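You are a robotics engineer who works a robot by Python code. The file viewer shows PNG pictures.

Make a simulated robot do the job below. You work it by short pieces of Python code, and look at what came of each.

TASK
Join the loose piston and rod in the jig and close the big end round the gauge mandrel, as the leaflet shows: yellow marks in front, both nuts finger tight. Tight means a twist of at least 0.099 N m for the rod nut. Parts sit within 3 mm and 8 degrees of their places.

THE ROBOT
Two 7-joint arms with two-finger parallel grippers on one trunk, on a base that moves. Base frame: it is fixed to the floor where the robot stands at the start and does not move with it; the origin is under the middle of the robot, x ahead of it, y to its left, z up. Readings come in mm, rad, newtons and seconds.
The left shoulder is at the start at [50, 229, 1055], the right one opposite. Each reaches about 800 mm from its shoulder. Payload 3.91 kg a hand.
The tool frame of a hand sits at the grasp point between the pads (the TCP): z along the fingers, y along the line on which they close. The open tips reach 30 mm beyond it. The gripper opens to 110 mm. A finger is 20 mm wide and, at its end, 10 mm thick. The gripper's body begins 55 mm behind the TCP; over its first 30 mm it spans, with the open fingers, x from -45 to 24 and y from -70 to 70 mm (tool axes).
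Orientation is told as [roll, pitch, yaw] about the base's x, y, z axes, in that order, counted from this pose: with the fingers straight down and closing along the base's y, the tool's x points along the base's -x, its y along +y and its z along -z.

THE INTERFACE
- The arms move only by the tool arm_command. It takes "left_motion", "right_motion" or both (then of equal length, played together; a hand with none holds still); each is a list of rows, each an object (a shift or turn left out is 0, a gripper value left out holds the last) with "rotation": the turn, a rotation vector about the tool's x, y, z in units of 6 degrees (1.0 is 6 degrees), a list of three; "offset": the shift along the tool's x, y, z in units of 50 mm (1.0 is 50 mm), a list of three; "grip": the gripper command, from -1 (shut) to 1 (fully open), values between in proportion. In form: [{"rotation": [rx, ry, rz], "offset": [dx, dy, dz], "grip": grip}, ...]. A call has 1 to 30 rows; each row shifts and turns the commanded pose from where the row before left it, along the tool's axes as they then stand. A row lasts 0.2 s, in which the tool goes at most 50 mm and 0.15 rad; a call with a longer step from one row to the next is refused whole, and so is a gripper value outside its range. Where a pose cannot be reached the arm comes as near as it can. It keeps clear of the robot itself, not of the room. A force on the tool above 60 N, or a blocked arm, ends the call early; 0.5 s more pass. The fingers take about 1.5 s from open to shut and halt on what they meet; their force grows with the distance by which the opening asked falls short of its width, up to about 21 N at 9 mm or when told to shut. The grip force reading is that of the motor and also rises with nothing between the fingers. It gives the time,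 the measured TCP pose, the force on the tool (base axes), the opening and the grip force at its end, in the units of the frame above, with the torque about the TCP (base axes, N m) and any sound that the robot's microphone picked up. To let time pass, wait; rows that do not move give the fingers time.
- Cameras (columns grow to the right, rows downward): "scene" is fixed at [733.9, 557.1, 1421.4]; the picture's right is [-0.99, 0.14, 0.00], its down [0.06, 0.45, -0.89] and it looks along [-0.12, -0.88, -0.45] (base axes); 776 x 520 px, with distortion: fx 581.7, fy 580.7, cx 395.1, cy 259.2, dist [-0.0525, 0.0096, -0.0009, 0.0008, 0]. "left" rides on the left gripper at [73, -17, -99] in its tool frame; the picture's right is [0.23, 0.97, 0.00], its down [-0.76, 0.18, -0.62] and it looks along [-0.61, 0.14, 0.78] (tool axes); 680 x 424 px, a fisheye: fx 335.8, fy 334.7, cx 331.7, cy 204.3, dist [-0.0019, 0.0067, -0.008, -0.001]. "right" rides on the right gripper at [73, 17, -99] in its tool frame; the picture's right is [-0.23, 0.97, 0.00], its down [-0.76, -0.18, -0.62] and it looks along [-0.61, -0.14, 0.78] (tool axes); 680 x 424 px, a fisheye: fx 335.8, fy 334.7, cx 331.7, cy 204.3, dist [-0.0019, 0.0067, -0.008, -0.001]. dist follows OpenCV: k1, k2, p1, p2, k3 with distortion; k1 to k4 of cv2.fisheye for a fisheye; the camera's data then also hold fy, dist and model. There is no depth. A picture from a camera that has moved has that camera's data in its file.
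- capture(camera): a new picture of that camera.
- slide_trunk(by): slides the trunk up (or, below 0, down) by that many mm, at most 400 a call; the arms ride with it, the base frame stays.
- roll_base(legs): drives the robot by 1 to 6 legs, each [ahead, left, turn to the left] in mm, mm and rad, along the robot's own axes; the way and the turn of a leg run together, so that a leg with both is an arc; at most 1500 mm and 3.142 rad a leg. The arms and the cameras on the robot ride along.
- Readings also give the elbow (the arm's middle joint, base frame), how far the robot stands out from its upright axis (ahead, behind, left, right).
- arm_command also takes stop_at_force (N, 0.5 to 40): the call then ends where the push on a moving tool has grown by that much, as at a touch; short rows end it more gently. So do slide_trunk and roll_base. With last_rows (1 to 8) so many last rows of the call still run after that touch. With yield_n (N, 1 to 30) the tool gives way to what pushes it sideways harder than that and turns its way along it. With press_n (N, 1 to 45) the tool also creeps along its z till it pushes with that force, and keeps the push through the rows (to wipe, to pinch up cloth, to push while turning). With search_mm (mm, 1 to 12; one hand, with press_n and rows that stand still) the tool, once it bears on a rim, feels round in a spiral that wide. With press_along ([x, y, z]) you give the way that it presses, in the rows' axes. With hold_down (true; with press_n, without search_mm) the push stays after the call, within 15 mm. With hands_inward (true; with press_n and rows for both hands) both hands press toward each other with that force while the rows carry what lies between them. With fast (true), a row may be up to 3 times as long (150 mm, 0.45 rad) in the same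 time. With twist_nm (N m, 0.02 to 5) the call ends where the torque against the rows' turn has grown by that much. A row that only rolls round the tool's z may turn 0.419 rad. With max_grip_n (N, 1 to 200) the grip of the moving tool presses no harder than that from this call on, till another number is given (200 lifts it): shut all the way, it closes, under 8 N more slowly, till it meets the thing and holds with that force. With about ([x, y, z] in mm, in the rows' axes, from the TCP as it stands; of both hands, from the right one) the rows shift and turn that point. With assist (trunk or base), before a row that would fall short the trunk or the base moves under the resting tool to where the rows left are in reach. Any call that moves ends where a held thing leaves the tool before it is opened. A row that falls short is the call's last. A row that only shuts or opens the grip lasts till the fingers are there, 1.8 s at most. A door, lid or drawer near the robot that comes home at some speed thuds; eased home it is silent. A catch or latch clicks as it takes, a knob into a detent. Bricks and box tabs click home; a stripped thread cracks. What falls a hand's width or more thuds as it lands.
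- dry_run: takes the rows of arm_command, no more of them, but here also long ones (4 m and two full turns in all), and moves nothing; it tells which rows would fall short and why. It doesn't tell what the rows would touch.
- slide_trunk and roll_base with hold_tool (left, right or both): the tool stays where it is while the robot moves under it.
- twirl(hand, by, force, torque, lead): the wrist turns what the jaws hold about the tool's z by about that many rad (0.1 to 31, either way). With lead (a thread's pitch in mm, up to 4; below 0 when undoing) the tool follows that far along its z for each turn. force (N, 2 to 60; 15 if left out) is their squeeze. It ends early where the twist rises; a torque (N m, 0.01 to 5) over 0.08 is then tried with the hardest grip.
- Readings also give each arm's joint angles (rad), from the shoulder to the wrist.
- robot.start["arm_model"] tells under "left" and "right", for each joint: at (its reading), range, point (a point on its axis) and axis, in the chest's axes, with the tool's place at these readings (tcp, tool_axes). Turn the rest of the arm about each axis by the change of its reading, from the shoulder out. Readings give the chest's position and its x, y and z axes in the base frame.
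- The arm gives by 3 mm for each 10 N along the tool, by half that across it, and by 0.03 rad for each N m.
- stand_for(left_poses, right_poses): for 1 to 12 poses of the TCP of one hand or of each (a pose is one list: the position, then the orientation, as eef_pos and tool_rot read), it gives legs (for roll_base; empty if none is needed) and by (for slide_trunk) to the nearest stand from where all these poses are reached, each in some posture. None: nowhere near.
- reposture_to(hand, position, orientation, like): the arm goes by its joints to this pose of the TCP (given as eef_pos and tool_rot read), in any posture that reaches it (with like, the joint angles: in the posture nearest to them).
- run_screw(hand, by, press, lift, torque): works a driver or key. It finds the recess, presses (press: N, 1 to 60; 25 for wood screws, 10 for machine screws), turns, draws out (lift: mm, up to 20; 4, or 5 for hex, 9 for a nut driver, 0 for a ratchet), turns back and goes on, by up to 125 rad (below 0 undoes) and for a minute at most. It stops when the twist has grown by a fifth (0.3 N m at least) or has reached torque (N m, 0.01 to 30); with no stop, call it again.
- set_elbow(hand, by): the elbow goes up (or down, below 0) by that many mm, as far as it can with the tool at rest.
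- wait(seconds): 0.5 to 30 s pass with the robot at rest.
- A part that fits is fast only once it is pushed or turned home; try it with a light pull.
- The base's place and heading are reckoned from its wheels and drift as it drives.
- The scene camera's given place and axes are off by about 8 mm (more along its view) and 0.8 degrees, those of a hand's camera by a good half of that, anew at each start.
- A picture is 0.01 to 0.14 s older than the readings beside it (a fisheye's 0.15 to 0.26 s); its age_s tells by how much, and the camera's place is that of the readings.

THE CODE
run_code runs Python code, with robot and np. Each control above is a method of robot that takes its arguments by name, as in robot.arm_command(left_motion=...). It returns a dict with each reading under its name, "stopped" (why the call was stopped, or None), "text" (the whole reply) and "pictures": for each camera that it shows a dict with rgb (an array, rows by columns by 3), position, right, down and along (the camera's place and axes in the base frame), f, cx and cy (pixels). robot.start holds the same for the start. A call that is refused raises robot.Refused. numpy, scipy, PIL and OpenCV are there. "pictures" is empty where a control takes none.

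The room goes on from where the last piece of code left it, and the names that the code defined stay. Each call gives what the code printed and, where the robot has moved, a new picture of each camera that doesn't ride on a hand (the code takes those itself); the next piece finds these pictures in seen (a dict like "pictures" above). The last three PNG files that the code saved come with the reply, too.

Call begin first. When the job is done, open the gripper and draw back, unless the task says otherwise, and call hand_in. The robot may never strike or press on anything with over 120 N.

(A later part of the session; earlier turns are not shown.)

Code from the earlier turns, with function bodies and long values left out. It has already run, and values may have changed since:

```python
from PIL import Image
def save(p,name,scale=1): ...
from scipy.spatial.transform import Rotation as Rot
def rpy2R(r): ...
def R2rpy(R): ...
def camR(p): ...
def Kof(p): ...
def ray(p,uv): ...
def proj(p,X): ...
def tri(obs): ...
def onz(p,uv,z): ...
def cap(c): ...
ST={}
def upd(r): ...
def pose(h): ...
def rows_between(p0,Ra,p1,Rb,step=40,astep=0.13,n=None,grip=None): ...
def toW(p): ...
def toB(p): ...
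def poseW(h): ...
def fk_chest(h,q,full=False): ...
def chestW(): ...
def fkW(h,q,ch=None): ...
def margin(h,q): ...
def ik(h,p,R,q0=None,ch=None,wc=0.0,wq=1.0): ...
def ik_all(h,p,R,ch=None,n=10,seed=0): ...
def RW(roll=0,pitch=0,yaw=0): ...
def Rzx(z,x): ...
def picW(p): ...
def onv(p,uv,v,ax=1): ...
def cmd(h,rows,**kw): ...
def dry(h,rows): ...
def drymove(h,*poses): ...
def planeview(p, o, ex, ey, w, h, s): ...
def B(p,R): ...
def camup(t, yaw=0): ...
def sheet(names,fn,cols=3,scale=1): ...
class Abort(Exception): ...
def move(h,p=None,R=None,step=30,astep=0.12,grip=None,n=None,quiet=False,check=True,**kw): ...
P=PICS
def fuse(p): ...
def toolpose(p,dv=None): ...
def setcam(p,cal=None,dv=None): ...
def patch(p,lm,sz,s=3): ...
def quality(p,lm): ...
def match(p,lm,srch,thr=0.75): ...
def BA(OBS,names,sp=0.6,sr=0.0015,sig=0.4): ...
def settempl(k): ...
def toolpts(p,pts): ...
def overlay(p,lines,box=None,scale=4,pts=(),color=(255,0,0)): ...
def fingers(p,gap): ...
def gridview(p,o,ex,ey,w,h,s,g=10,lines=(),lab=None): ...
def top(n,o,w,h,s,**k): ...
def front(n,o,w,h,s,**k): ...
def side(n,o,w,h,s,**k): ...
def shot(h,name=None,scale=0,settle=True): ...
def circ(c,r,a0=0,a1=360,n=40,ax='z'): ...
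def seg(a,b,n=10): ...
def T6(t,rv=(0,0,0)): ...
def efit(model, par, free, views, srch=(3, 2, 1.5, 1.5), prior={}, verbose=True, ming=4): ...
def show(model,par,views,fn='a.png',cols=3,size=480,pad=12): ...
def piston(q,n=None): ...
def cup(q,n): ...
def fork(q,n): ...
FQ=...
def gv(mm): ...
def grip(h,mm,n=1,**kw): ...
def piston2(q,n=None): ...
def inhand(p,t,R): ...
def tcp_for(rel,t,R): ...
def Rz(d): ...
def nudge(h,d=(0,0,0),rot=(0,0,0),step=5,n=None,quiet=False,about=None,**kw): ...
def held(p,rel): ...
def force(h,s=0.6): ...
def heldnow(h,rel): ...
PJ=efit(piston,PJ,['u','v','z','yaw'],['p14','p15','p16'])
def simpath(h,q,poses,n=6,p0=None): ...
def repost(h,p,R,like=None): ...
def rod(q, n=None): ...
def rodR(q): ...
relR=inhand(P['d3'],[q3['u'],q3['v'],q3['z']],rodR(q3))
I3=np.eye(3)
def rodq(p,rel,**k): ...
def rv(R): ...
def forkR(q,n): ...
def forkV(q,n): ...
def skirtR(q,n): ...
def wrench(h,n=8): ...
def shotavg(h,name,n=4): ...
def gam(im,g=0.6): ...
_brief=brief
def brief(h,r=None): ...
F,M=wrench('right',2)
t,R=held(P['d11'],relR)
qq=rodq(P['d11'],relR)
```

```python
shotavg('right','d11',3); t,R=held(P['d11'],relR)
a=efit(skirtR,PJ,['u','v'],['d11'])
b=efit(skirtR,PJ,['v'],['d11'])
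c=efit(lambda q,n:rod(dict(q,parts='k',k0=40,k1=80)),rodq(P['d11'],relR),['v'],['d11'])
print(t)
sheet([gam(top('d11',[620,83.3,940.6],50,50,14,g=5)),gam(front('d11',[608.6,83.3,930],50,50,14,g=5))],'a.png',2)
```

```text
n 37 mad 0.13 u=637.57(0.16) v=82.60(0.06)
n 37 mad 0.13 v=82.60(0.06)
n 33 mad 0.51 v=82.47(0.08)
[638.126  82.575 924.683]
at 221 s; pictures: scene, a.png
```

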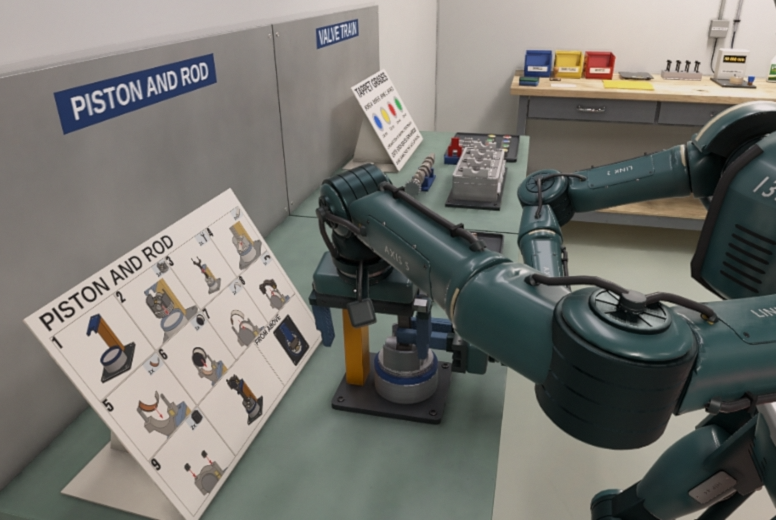

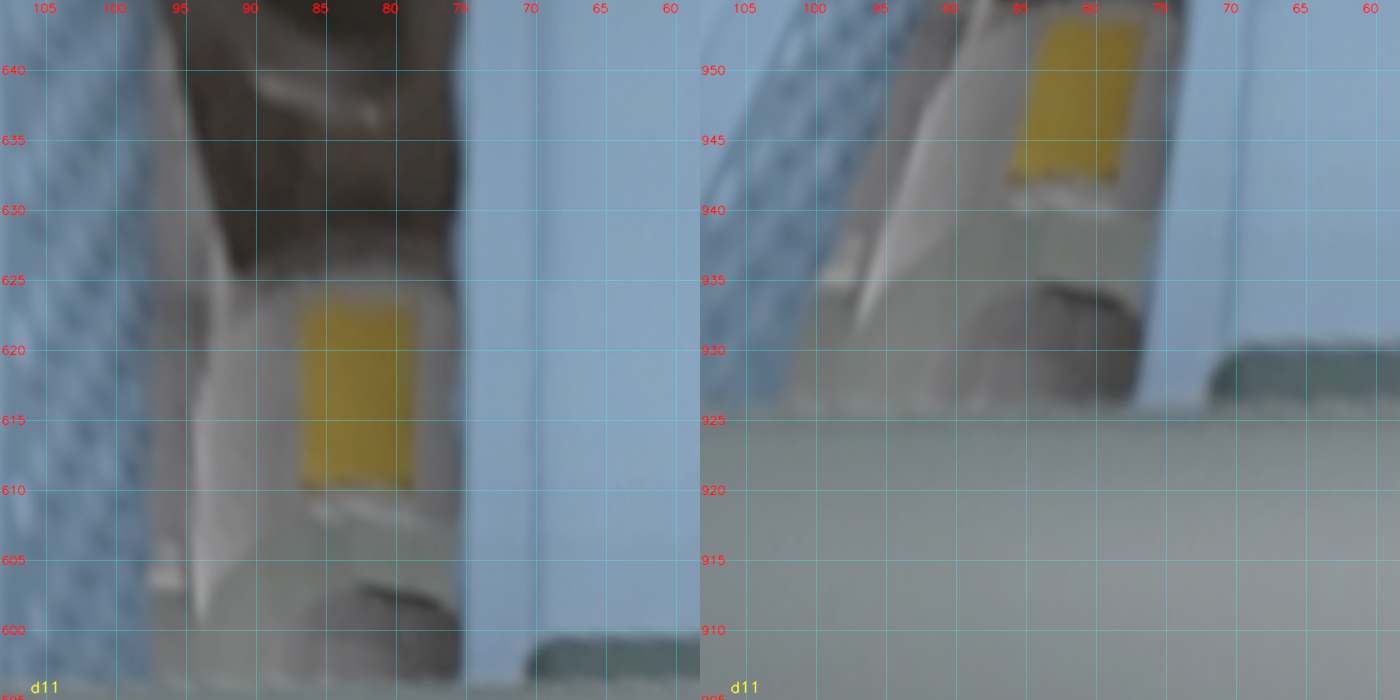

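```python
nudge('right',[0,0,-0.6]); print(force('right'))
grip('right',33)
nudge('right',[0,0,3],quiet=True)
nudge('right',[-55,0,0],step=6,stop_at_force=5)
grip('right',70)
shotavg('right','d12',2)
Image.fromarray(gam(overlay(P['d12'],[],(200,0,500,300),3),0.7)).save('a.png')
```

```text
right p=[616.9  83.2 959.2] z=[ 1.    -0.003 -0.002] y=[-0.003 -1.     0.012] F=[-1.9 -0.2 -2.2] M=[-0.02  0.07 -0.03] gap=21.4 gf=21.3 mg=0.30 el=[ 451. -196. 1075.]
[-0.292 -0.133 -1.49 ]
right p=[618.2  83.3 959.9] z=[ 1.    -0.     0.001] y=[-0.    -1.     0.011] F=[ 0.3  0.3 -0.4] M=[-0.01  0.01 -0.03] gap=32.8 gf=0.1 mg=0.30 el=[ 450. -193. 1074.]
right p=[563.   83.6 962.3] z=[ 1.    -0.004 -0.   ] y=[-0.004 -1.     0.01 ] F=[ 0.3  0.1 -0.2] M=[0.03 0.   0.  ] gap=32.8 gf=0.1 mg=0.13 el=[ 443. -188. 1062.]
right p=[562.9  83.6 962.3] z=[ 1.    -0.001 -0.   ] y=[-0.001 -1.     0.011] F=[-0.2 -0.5 -0.7] M=[-0.03 -0.03  0.04] gap=69.6 gf=0.1 mg=0.13 el=[ 446. -188. 1062.]
at 228 s; pictures: scene, a.png
```

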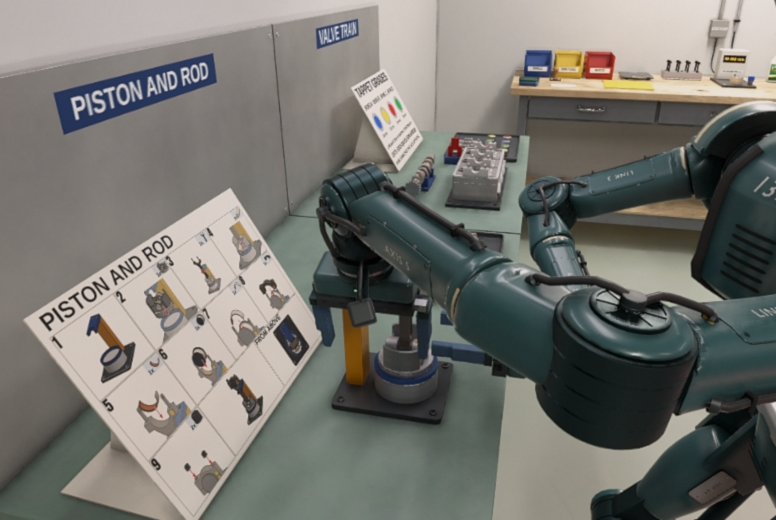

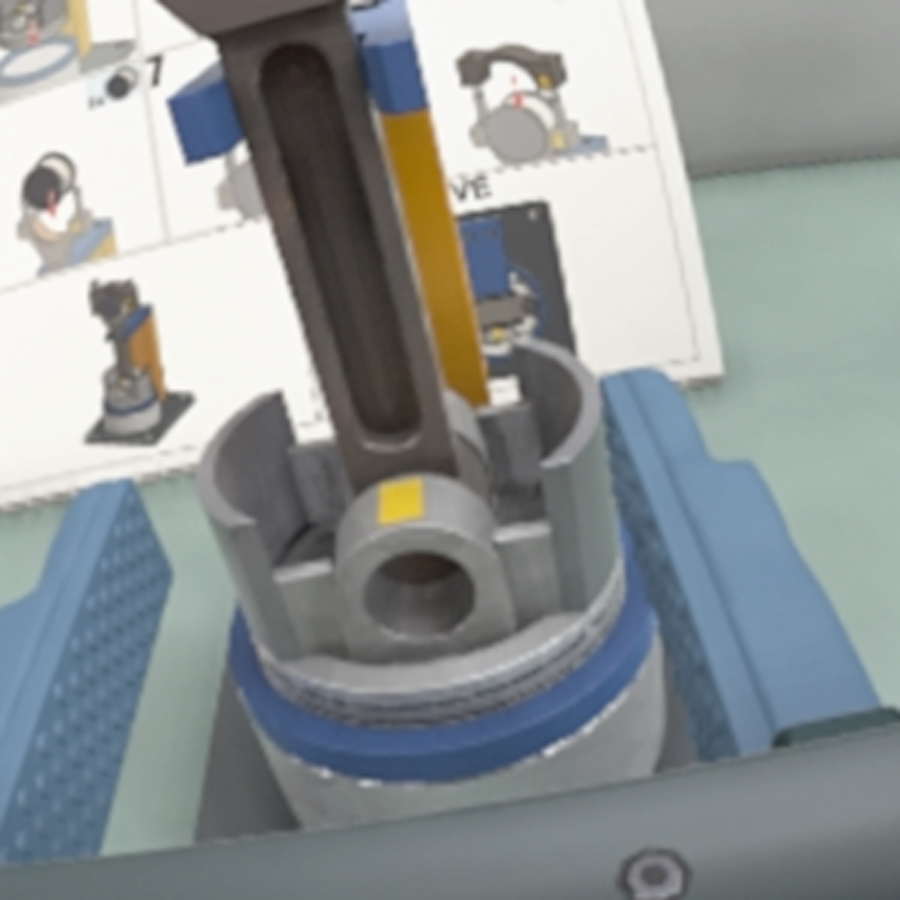

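```python
move('right',[555,30,975],camup(20))
move('right',[600,-120,990],camup(45))
move('right',[720,-185,950],camup(45)); shotavg('right','n1',2)
move('right',[765,-185,945],camup(60)); shotavg('right','n2',2)
sheet([top(n,[820,-190,870],90,100,5.5) for n in('n1','n2','cr0')],'a.png',3)
save(P['n2'],'b.png',1.6)
```

```text
right p=[554.3  29.3 974.6] z=[ 0.938  0.003 -0.346] y=[ 0.003 -1.     0.   ] F=[0.  0.  0.2] M=[-0.01 -0.04 -0.01] gap=69.6 gf=0.0 mg=0.24 el=[ 437. -262. 1090.]
right p=[ 600.  -119.1  989.8] z=[ 0.71   0.005 -0.705] y=[ 0.002 -1.    -0.006] F=[ 1.  -0.3 -0.1] M=[0.   0.   0.01] gap=69.6 gf=0.1 mg=0.32 el=[ 353. -398. 1150.]
right p=[ 720.  -186.9  950.4] z=[ 0.704 -0.005 -0.71 ] y=[-0.001 -1.     0.006] F=[-0.8 -0.1  0.6] M=[ 0.01 -0.01  0.01] gap=69.6 gf=0.0 mg=0.85 el=[ 366. -382. 1142.]
right p=[ 764.1 -184.5  945.1] z=[ 0.498  0.001 -0.867] y=[-0.006 -1.    -0.004] F=[-0.6 -0.4 -0.5] M=[ 0.01 -0.01  0.02] gap=69.6 gf=0.1 mg=0.58 el=[ 412. -333. 1153.]
at 234 s; pictures: scene, a.png, b.png
```

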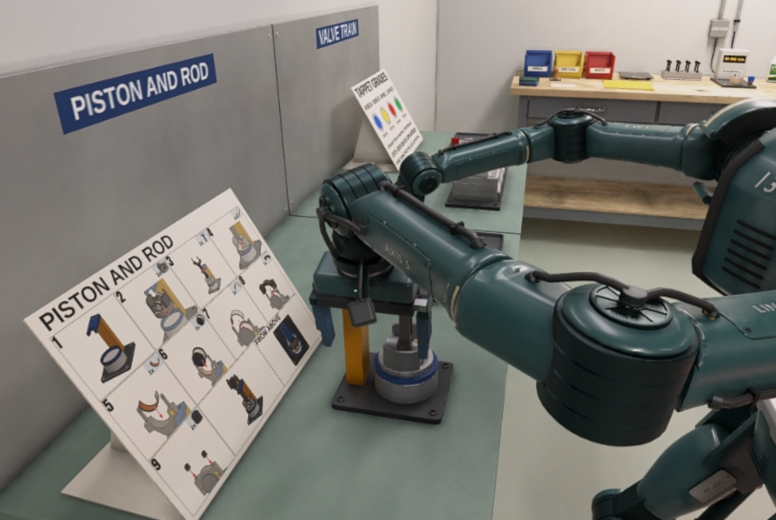

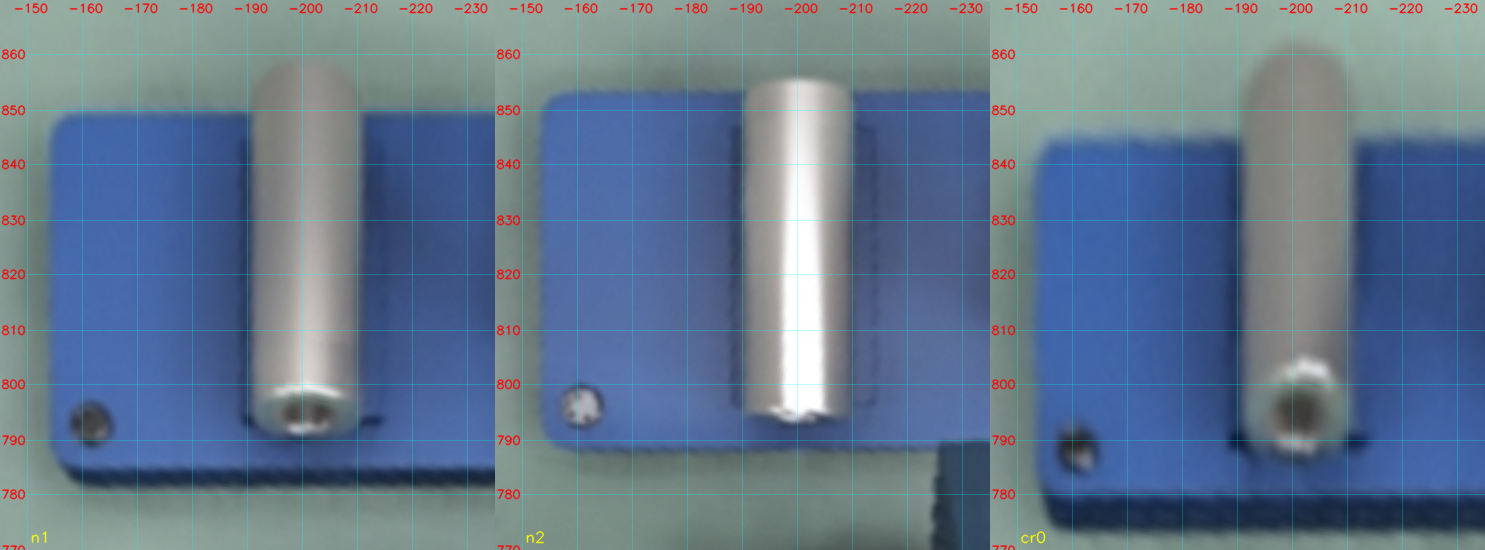

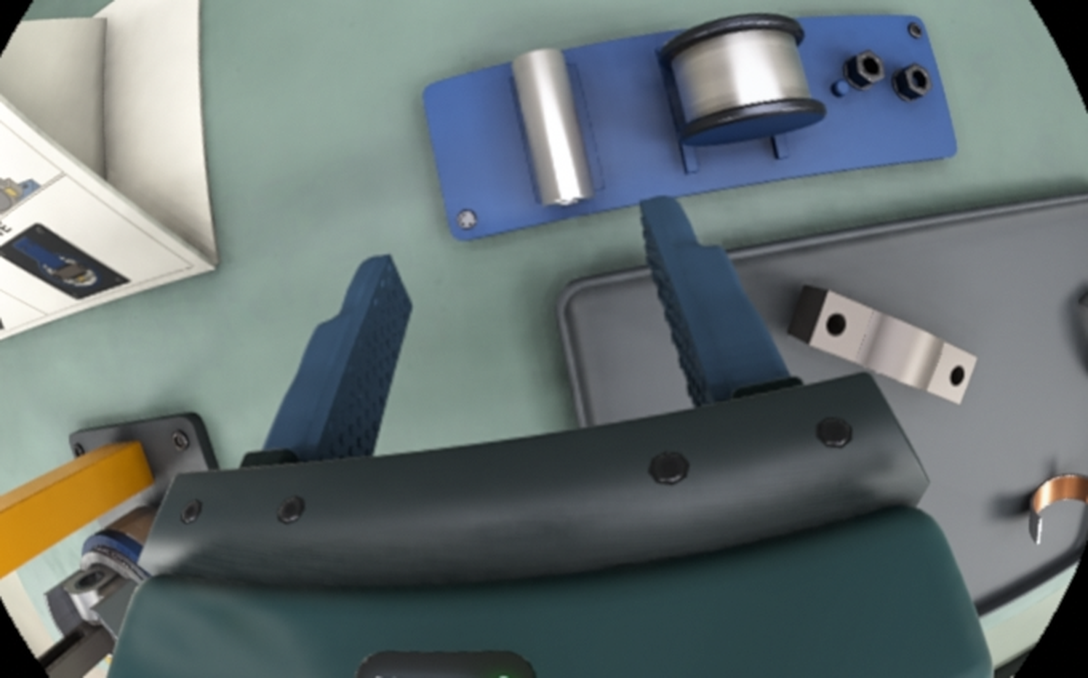

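```python
def cyl_sil(c0,c1,r,cam,n=12):
    a=(c1-c0)/np.linalg.norm(c1-c0); w=cam-c0; w=w-a*(w@a); D=np.linalg.norm(w); w/=D; b=np.cross(a,w)
    return [seg(c0+r*(r/D*w+s*np.sqrt(1-(r/D)**2)*b),c1+r*(r/D*w+s*np.sqrt(1-(r/D)**2)*b),n) for s in(1,-1)]
def pin(q,n):
    R=Rot.from_rotvec(np.radians([q.get('rx',0),q['ry'],q['rz']])).as_matrix(); t=np.array([q['u'],q['v'],q['z']]); T=lambda X:np.array(X,float)@R.T+t
    cam=P[n]['position']; L=cyl_sil(T([q.get('s0',-q['h']+5),0,0]),T([q.get('s1',q['h']-5),0,0]),q['r'],cam,14)
    c=R.T@(cam-t); a=np.degrees(np.arctan2(c[2],c[1]))
    if q.get('far',1): L.append(T(circ([q['h']-0.3,0,0],q['r']-0.4,a-60,a+60,12,'x')))
    if q.get('near',1) and c[0]<-q['h']-30: L.append(T(circ([-q['h'],0,0],q['ri'],0,360,16,'x')))
    return L
NQ=efit(pin,dict(u=824.5,v=-200.5,z=870,ry=0,rz=0,h=30,r=10,ri=5.5),['u','v','z','rz','h','r','ri'],['n1','n2','cr0','cr13','cr11','d5','d6','cr7','d1'],srch=(2,1.5,1.5))
show(pin,NQ,['n1','n2','cr13','d5','d1','cr0'],size=400)
sheet([gam(front(n,[797,-200,866],50,30,14,g=5)) for n in('d5','n1')],'b.png',2)
```

```text
n 431 mad 0.33 u=823.13(0.15) v=-200.49(0.06) z=870.68(0.14) rz=0.03(0.20) h=27.85(0.10) r=9.82(0.06) ri=5.71(0.12)
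at 234 s; pictures: a.png, b.png
```

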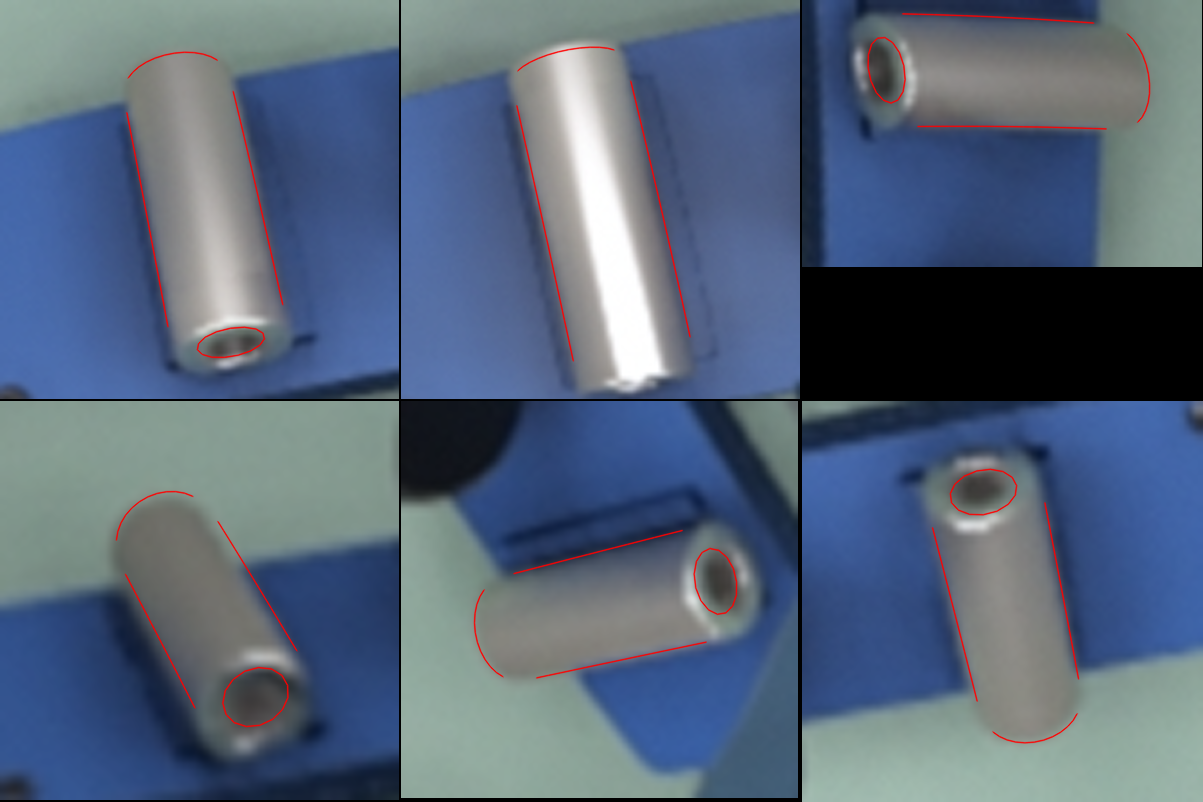

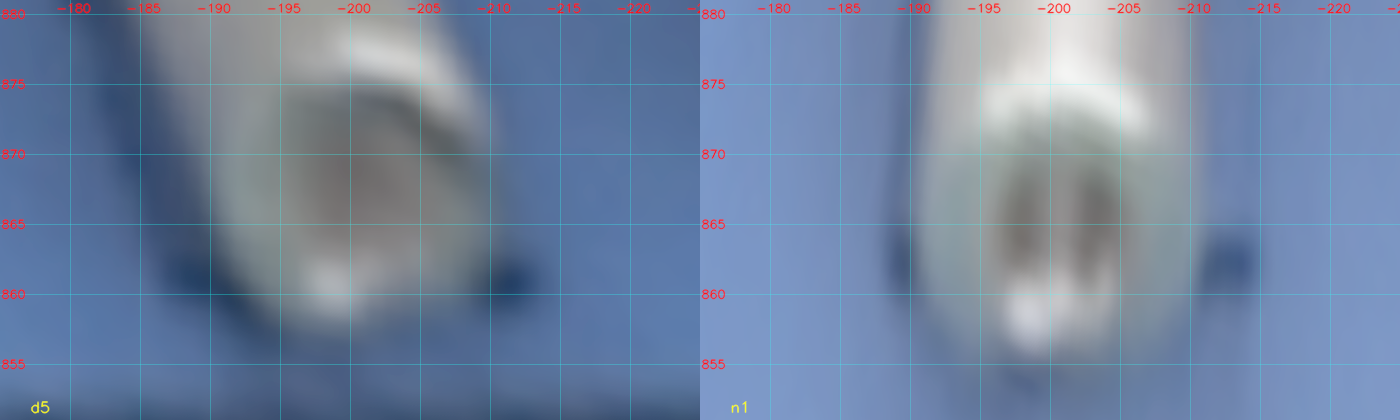

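```python
NQ.update(u=823.8,h=28.6,z=870.4)
Rn=camup(45); tn=np.array([810,-200.5,871.7])-30*Rn[:,2]
move('right',tn+[0,0,25],Rn,grip=gv(40)); shot('right','n3')
q=efit(pin,dict(NQ,near=0),['u','v','rz'],['n3'])
assert abs(q['v']+200.5)<2 and abs(q['u']-824)<3
t,R=toolpose(P['n3'])
nudge('right',tn+[0,q['v']+200.5,0]-t,rot=rv(Rn@R.T),step=2,stop_at_force=4); print(force('right'))
shot('right','n4'); t,R=toolpose(P['n4']); print('tip',t+30*R[:,2])
q=efit(pin,dict(NQ,near=0),['u','v','rz'],['n4'])
Image.fromarray(overlay(P['n4'],pin(q,'n4')+fingers(P['n4'],ST['right_finger_gap']),(220,60,460,260),4)).save('a.png')
```

```text
right p=[ 787.8 -200.4  918.4] z=[ 0.705  0.003 -0.709] y=[ 0.002 -1.    -0.002] F=[ 0.3 -0.1 -0.3] M=[-0.   -0.02 -0.04] gap=39.9 gf=0.1 mg=0.79 el=[ 402. -343. 1126.]
n 20 mad 0.09 u=808.29(0.63) v=-200.45(0.09) rz=0.03(0.39)
Traceback (most recent call last):
  File "code47", line 6, in <module>
    assert abs(q['v']+200.5)<2 and abs(q['u']-824)<3
           ^^^^^^^^^^^^^^^^^^^^^^^^^^^^^^^^^^^^^^^^^
AssertionError
at 235 s; pictures: scene
```

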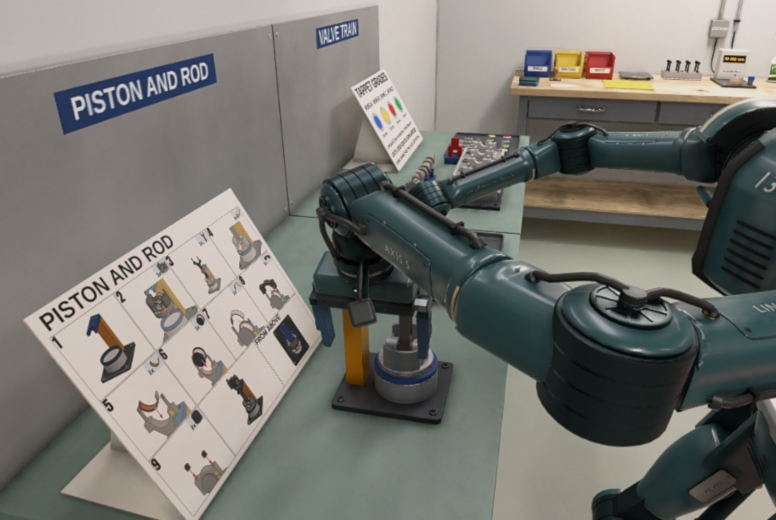

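```python
sheet([overlay(P['n3'],pin(dict(NQ,near=0),'n3'),(220,30,460,260),3),top('n3',[820,-195,870],90,100,6.9)],'a.png',2)
```

```text
at 235 s; pictures: a.png
```

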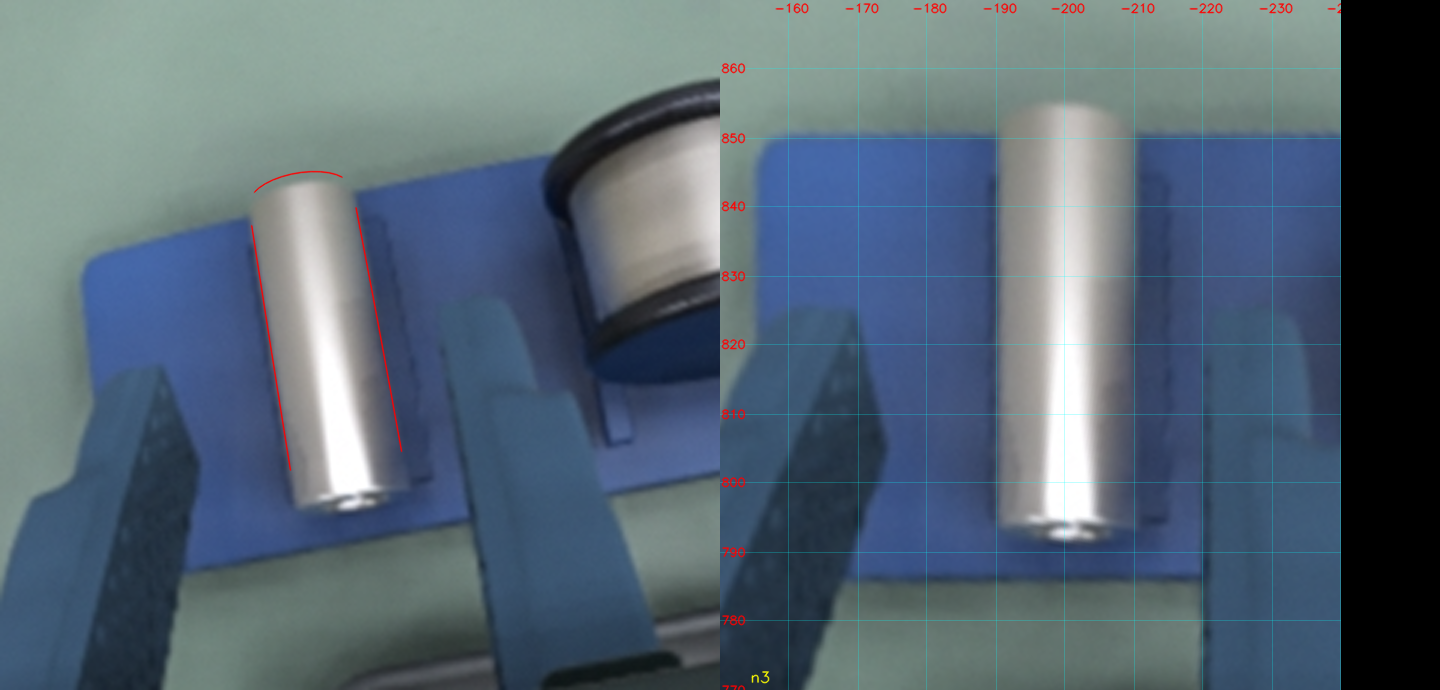

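```python
NQ.update(u=822.5,h=28.8)
tn=np.array([808.5,-200.45,871.7])-30*Rn[:,2]
t,R=toolpose(P['n3'])
nudge('right',tn-t,rot=rv(Rn@R.T),step=2,stop_at_force=4); print(force('right'))
shot('right','n4'); t,R=toolpose(P['n4']); print('tip',t+30*R[:,2])
q=efit(pin,dict(NQ,near=0,far=0),['v','rz'],['n4'])
assert abs(q['v']-(t+30*R[:,2])[1])<1.5
grip('right',25); grip('right',0); print(force('right'))
shot('right','n5')
nudge('right',[0,0,40],step=5); print(force('right'))
shot('right','n6')
sheet([overlay(P[n],[],(240,90,440,280),3.5) for n in('n5','n6')],'a.png',2)
```

```text
right p=[ 790.2 -201.4  893. ] z=[ 0.705  0.002 -0.709] y=[ 0.001 -1.    -0.001] F=[-0.5 -0.5  0. ] M=[ 0.01 -0.02 -0.03] gap=39.9 gf=0.0 mg=0.80 el=[ 405. -340. 1118.]
[0.503 0.085 0.32 ]
tip [ 810.145 -201.211  871.438]
n 26 mad 0.25 v=-200.41(0.08) rz=-0.31(0.33)
right p=[ 790.1 -201.6  893.1] z=[ 0.707 -0.007 -0.707] y=[-0.001 -1.     0.008] F=[ 0.2 -0.3  0.6] M=[-0.04  0.04  0.02] gap=24.9 gf=0.1 mg=0.81 el=[ 402. -338. 1113.]
right p=[ 790.1 -201.3  893.2] z=[ 0.707 -0.007 -0.707] y=[-0.001 -1.     0.008] F=[ 0.2 -0.9 -0.4] M=[-0.01  0.04  0.02] gap=19.3 gf=20.9 mg=0.81 el=[ 402. -338. 1113.]
[-0.456 -0.206  0.35 ]
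right p=[ 788.9 -201.3  931.1] z=[ 0.707 -0.007 -0.707] y=[-0.001 -1.     0.008] F=[-0.4 -0.5 -0.8] M=[-0.04  0.06 -0.01] gap=19.2 gf=21.4 mg=0.76 el=[ 401. -344. 1131.]
[ 0.082 -0.076 -0.98 ]
at 245 s; pictures: scene, a.png
```

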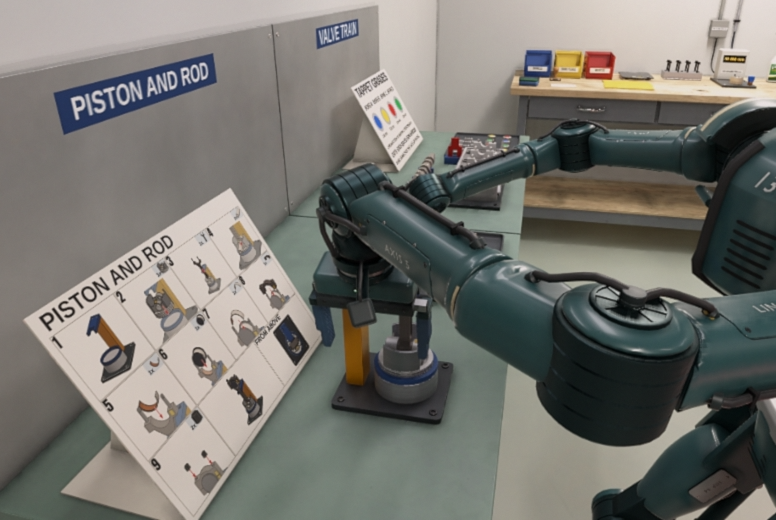

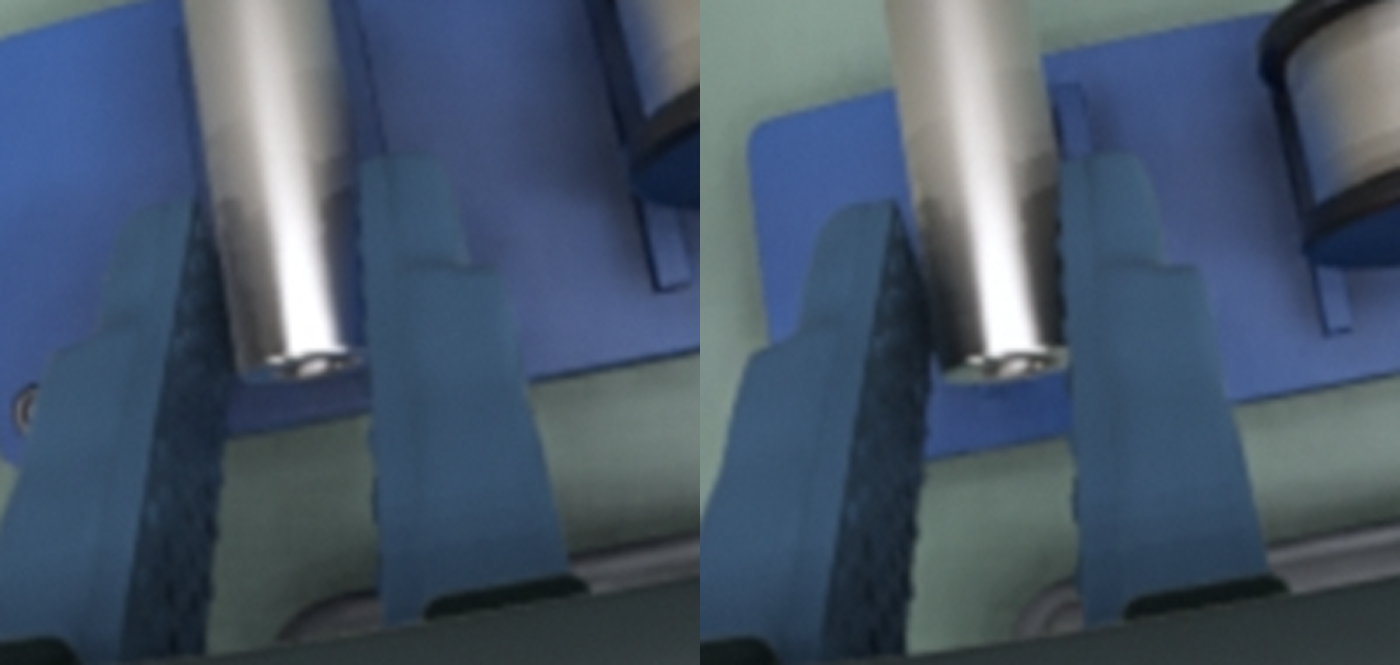

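```python
q=efit(pin,dict(NQ,near=0,far=0,s0=-5),['v','rz'],['n5'])
relN=inhand(P['n5'],[NQ['u'],q['v'],NQ['z']],Rz(q['rz']*0.5)); print(relN)
Rx=lambda d:Rot.from_euler('x',np.radians(d)).as_matrix()
Ry=lambda d:Rot.from_euler('y',np.radians(d)).as_matrix()
move('left',[645,190,995],Rx(-52)@RW(0,0,-90))
move('right',*tcp_for(relN,[640,-130,960],I3))
move('right',*tcp_for(relN,[545,-20,945],I3))
move('right',*tcp_for(relN,[550,83,930],I3),step=20)
move('right',*tcp_for(relN,[570,83,925],I3),step=5,stop_at_force=4)
shotavg('right','n7',2); shotavg('left','o10',2)
def pinq(p,rel,**k):
    t,R=held(p,rel); r=rv(R); return dict(NQ,u=t[0],v=t[1],z=t[2],rx=r[0],ry=r[1],rz=r[2],near=0,**k)
qq=pinq(P['n7'],relN); print(qq)
sheet([overlay(P['n7'],pin(qq,'n7')+piston(PJ,'n7'),(220,10,460,260),3),overlay(P['o10'],pin(qq,'o10')+piston(PJ,'o10'),(170,40,420,290),3)],'a.png',2)
```

```text
n 25 mad 0.14 v=-201.38(0.10) rz=-0.29(0.41)
(array([ 8.018, -0.013, 39.065]), array([[ 0.707,  0.006,  0.708],
       [ 0.001, -1.   ,  0.008],
       [ 0.708, -0.005, -0.707]]))
left p=[644.4 191.  996.8] z=[-0.002 -0.788 -0.616] y=[ 1.    -0.002 -0.002] F=[0.1 0.5 0.1] M=[0.02 0.01 0.02] gap=109.4 gf=0.1 mg=0.70 el=[ 387.  498. 1117.]
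right p=[ 607.7 -131.1  983.2] z=[ 0.707  0.004 -0.707] y=[ 0.006 -1.     0.001] F=[ 0.5 -0.1 -1.5] M=[ 0.02  0.05 -0.02] gap=19.2 gf=21.1 mg=0.35 el=[ 345. -404. 1152.]
right p=[510.5 -19.9 967.6] z=[ 0.708 -0.004 -0.706] y=[ 0.004 -1.     0.009] F=[ 0.5 -0.4 -1. ] M=[-0.03  0.03  0.  ] gap=19.2 gf=21.5 mg=0.16 el=[ 416. -315. 1120.]
right p=[517.1  84.1 952.7] z=[ 0.708 -0.006 -0.706] y=[-0.001 -1.     0.008] F=[-0.6  0.2 -1.3] M=[-0.02  0.05  0.01] gap=19.2 gf=21.0 mg=0.23 el=[ 456. -207. 1097.]
right p=[536.   82.1 944.8] z=[ 0.708 -0.006 -0.706] y=[-0.    -1.     0.008] F=[-0.  -0.2  0.8] M=[ 0.01 -0.03  0.01] gap=19.2 gf=21.1 mg=0.29 el=[ 452. -214. 1097.] STOPPED: stopped in row 5 (right hand): the force on the tool changed by as much as 
{'u': np.float64(568.3693759753014), 'v': np.float64(82.41326379911095), 'z': np.float64(922.9480779999072), 'ry': np.float64(0.07588157906356555), 'rz': np.float64(-0.17600183164009947), 'h': 28.8, 'r': np.float64(9.824140096686243), 'ri': np.float64(5.7051993666067995), 'rx': np.float64(0.031713126501111494), 'near': 0}
at 254 s; pictures: scene, a.png
```

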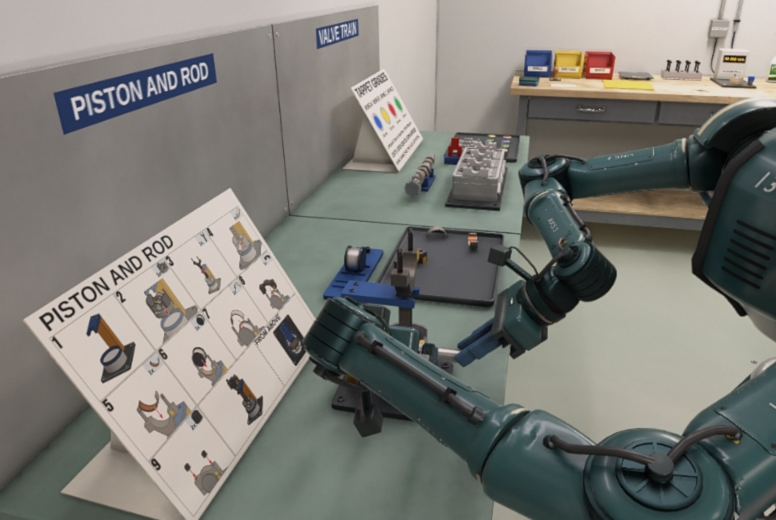

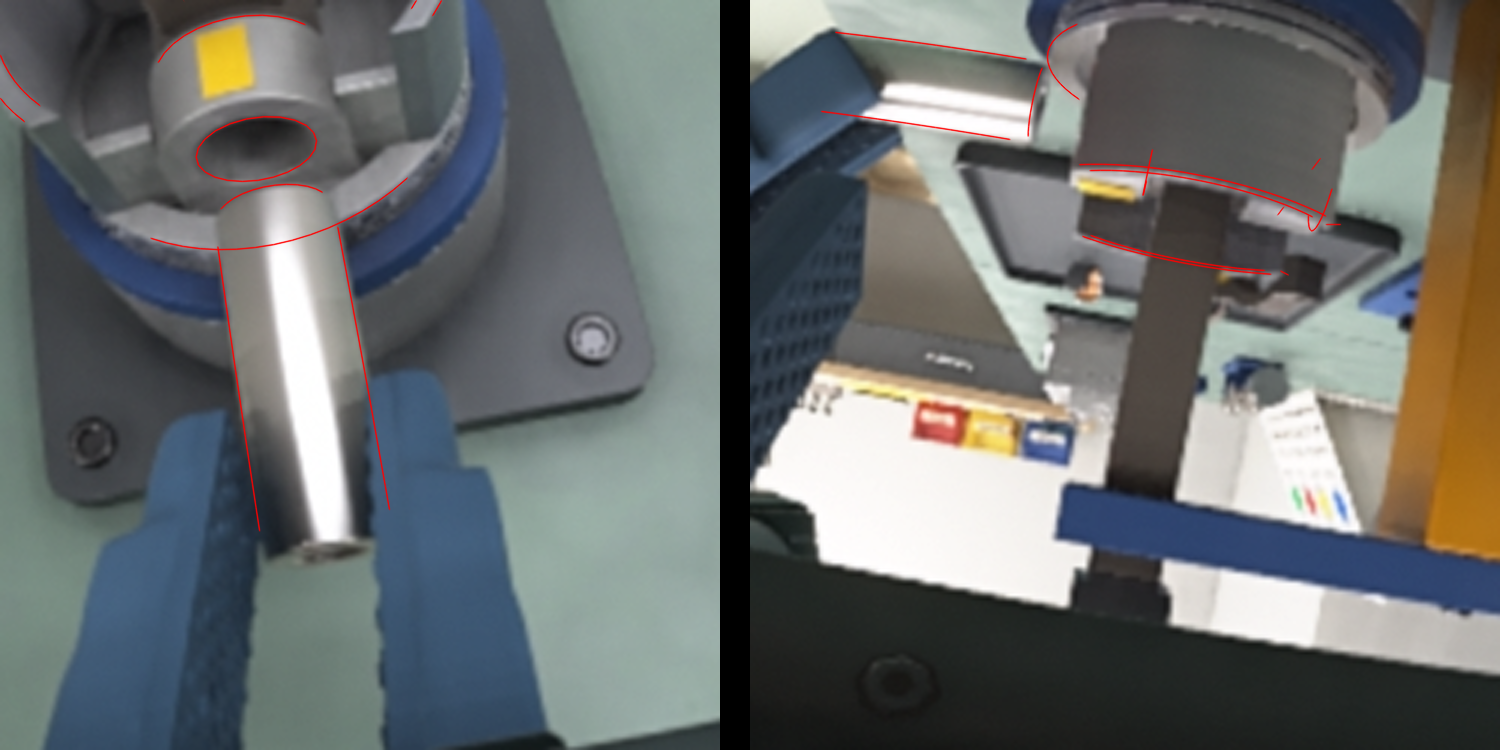

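```python
nudge('right',[2,0.5,2.2]); print(force('right'))
def measure(tag,s0=-5,s1=24):
    a=shotavg('right',tag+'r',2); b=shotavg('left',tag+'l',2)
    qq=pinq(a,relN,far=0,s0=s0,s1=s1)
    print('kin',np.round([qq[k] for k in('u','v','z','ry','rz')],2))
    qr=efit(pin,qq,['v','rz'],[tag+'r'],srch=(2,1.5))
    ql=efit(pin,dict(qq,v=qr['v'],rz=qr['rz']),['z','ry'],[tag+'l'],srch=(2,1.5))
    pr=efit(boreR,PJ,['u','v'],[tag+'r'],srch=(2,1.5))
    pl=efit(skirtL,PJ,['u','z'],[tag+'l'],srch=(2,1.5))
    return qr,ql,pr,pl
def boreR(q,n):
    T=T6([q['u'],q['v'],q['z']],[0,0,q['yaw']])
    return [T(circ([-q['xo'],0,q['Hp']],q['rb'],0,180,24,'x')),T(circ([-q['xi'],0,q['Hp']],q['Rb'],35,145,12,'x')),T(seg([-26,17,35.5],[-26,25,35.5],2))][:2]
def skirtL(q,n):
    T=T6([q['u'],q['v'],q['z']],[0,0,q['yaw']])
    return [T(circ([0,0,q['Hs']],q['Ro'],232,255,8)),T(circ([0,0,q['Hs']],q['Ro'],290,308,8)),T(circ([0,0,q['Hs']],q['Ro'],52,128,20)),T(circ([0,0,q['Hr']],q['Ro'],140,200,12))]
qr,ql,pr,pl=measure('m1')
sheet([overlay(P['m1r'],pin(qr,'m1r')+boreR(pr,'m1r'),(250,10,400,160),5),overlay(P['m1l'],pin(ql,'m1l')+skirtL(pl,'m1l'),(190,20,390,170),4)],'a.png',2)
```

```text
right p=[537.3  83.3 946.7] z=[ 0.708 -0.007 -0.707] y=[-0.002 -1.     0.008] F=[ 0.1  0.1 -1.1] M=[0.   0.05 0.01] gap=19.2 gf=20.7 mg=0.30 el=[ 449. -212. 1097.]
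[ 0.146 -0.158 -0.9  ]
kin [570.31  83.63 925.6    0.06  -0.13]
n 28 mad 0.36 v=83.60(0.13) rz=-0.62(0.54)
n 28 mad 0.12 z=925.91(0.11) ry=0.06(0.50)
n 36 mad 0.13 u=637.95(0.07) v=84.57(0.11)
n 40 mad 0.83 u=637.69(0.30) z=895.63(0.12)
at 256 s; pictures: scene, a.png
```

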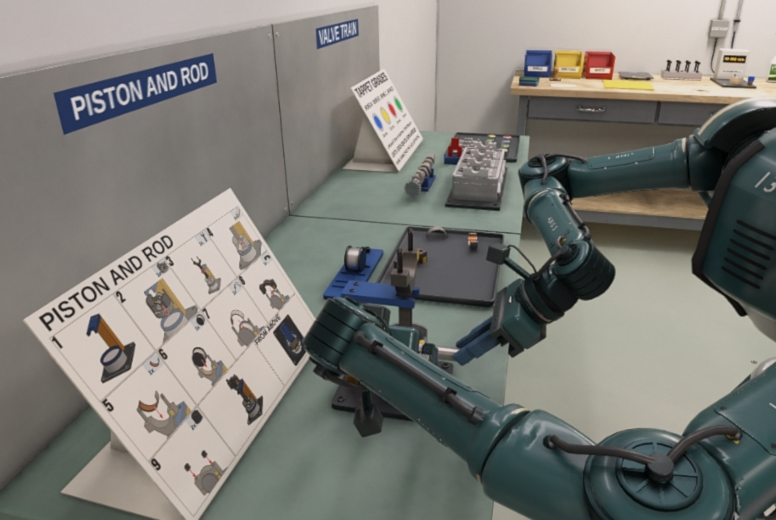

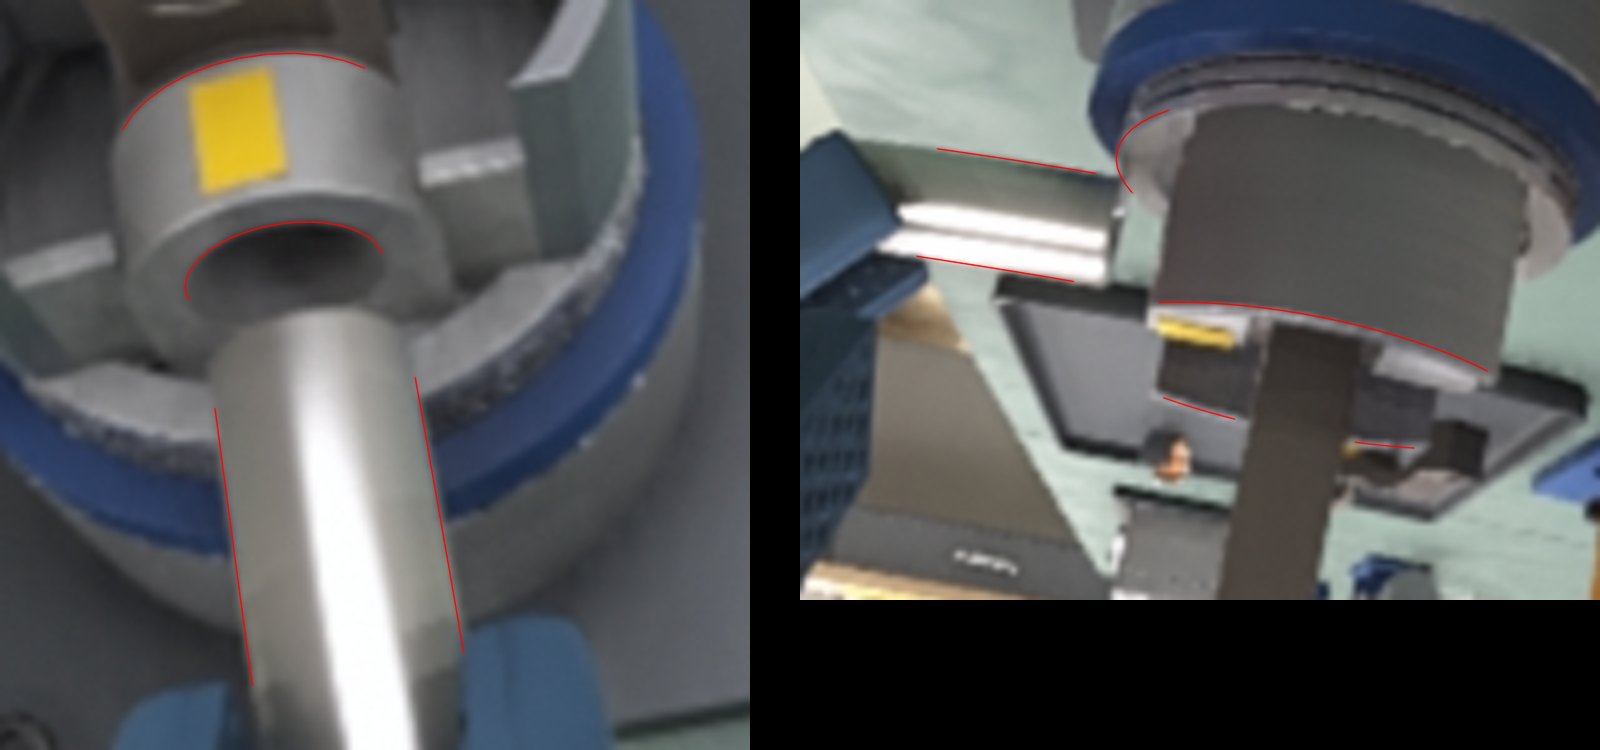

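```python
nudge('right',[6.5,1.1,0],step=2,stop_at_force=3); print(force('right'))
qr,ql,pr,pl=measure('m2')
dv=pr['v']-(qr['v']+0.5*np.radians(qr['rz'])*28); dz=pl['z']+29.8-ql['z']; print(dv,dz)
nudge('right',[0,np.clip(dv,-1,1),np.clip(dz,-1,1)*0.7],quiet=True)
r=nudge('right',[14,0,0],step=1,stop_at_force=6); F,M=wrench('right',2); print(F,M,heldnow('right',relN)[0])
shot('right','n8'); shot('left','o11')
sheet([overlay(P['n8'],[],(250,10,400,160),5),overlay(P['o11'],[],(190,20,390,170),4)],'a.png',2)
```

```text
right p=[542.8  84.  947.9] z=[ 0.708 -0.009 -0.707] y=[-0.004 -1.     0.008] F=[ 0.6 -0.6 -0.9] M=[-0.04  0.05  0.04] gap=19.2 gf=20.8 mg=0.31 el=[ 450. -211. 1101.]
[-0.326 -0.157 -1.1  ]
kin [576.29  83.61 924.56   0.06  -0.15]
n 23 mad 0.46 v=83.59(0.12) rz=-1.03(0.73)
n 28 mad 0.12 z=924.97(0.11) ry=0.16(0.54)
n 33 mad 0.11 u=637.54(0.07) v=83.29(0.12)
n 44 mad 0.9 u=637.24(0.24) z=895.71(0.11)
-0.0464282564700369 0.5391317833635867
right p=[557.1  84.  947.4] z=[ 0.708 -0.009 -0.707] y=[-0.004 -1.     0.008] F=[-0.3 -0.2 -0.6] M=[-0.01  0.03 -0.04] gap=19.2 gf=21.0 mg=0.35 el=[ 451. -212. 1100.]
[ 0.078 -0.275 -0.905] [-0.027  0.    -0.01 ] [590.504  83.666 925.434]
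at 264 s; pictures: scene, a.png
```

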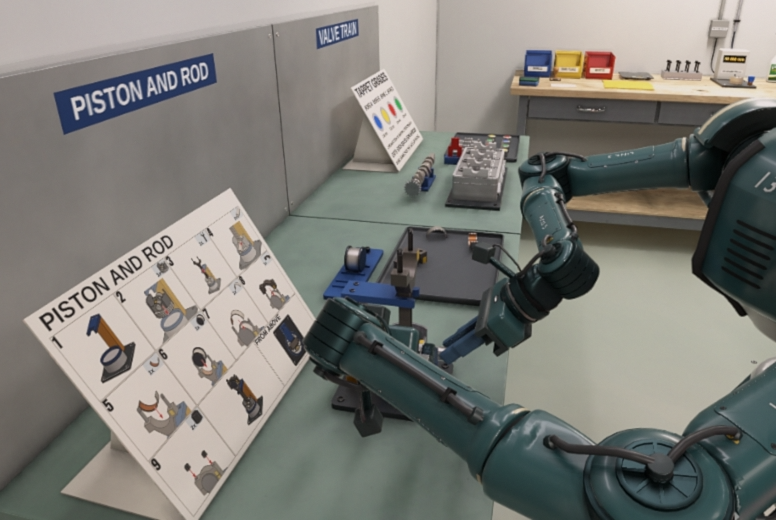

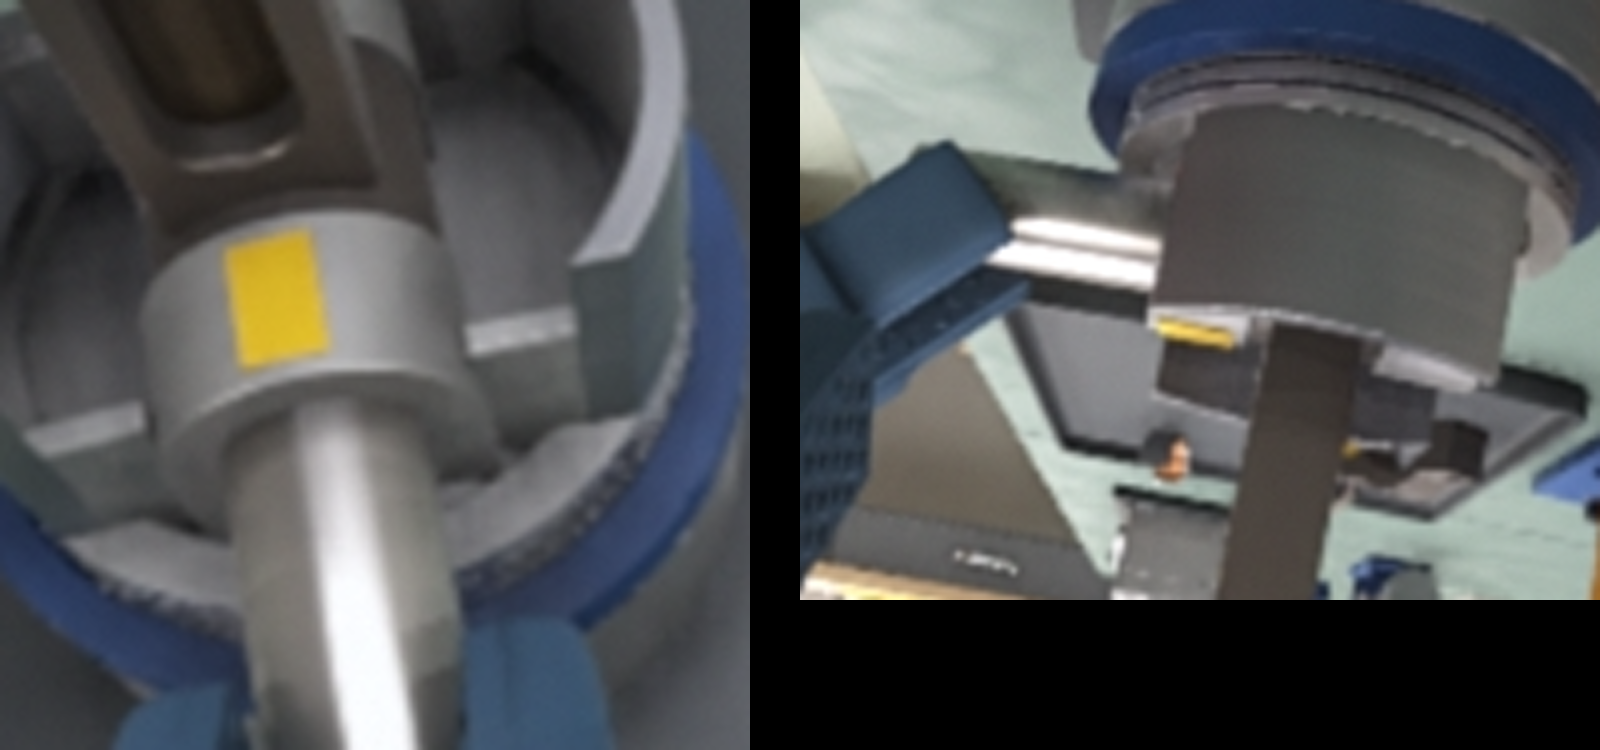

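```python
r=nudge('right',[21,0,0],step=1,stop_at_force=6); F,M=wrench('right',2); print(F,M,heldnow('right',relN)[0])
shot('right','n8'); shot('left','o11')
sheet([overlay(P['n8'],[],(250,30,400,180),5),overlay(P['o11'],[],(190,20,390,170),4)],'a.png',2)
```

```text
right p=[577.8  84.5 948.2] z=[ 0.708 -0.007 -0.706] y=[-0.002 -1.     0.008] F=[-0.8 -1.   0.3] M=[-0.03  0.03 -0.03] gap=19.2 gf=21.1 mg=0.40 el=[ 452. -212. 1103.]
[-0.137 -0.721 -0.43 ] [-0.009 -0.004 -0.02 ] [611.161  84.181 926.201]
at 271 s; pictures: scene, a.png
```

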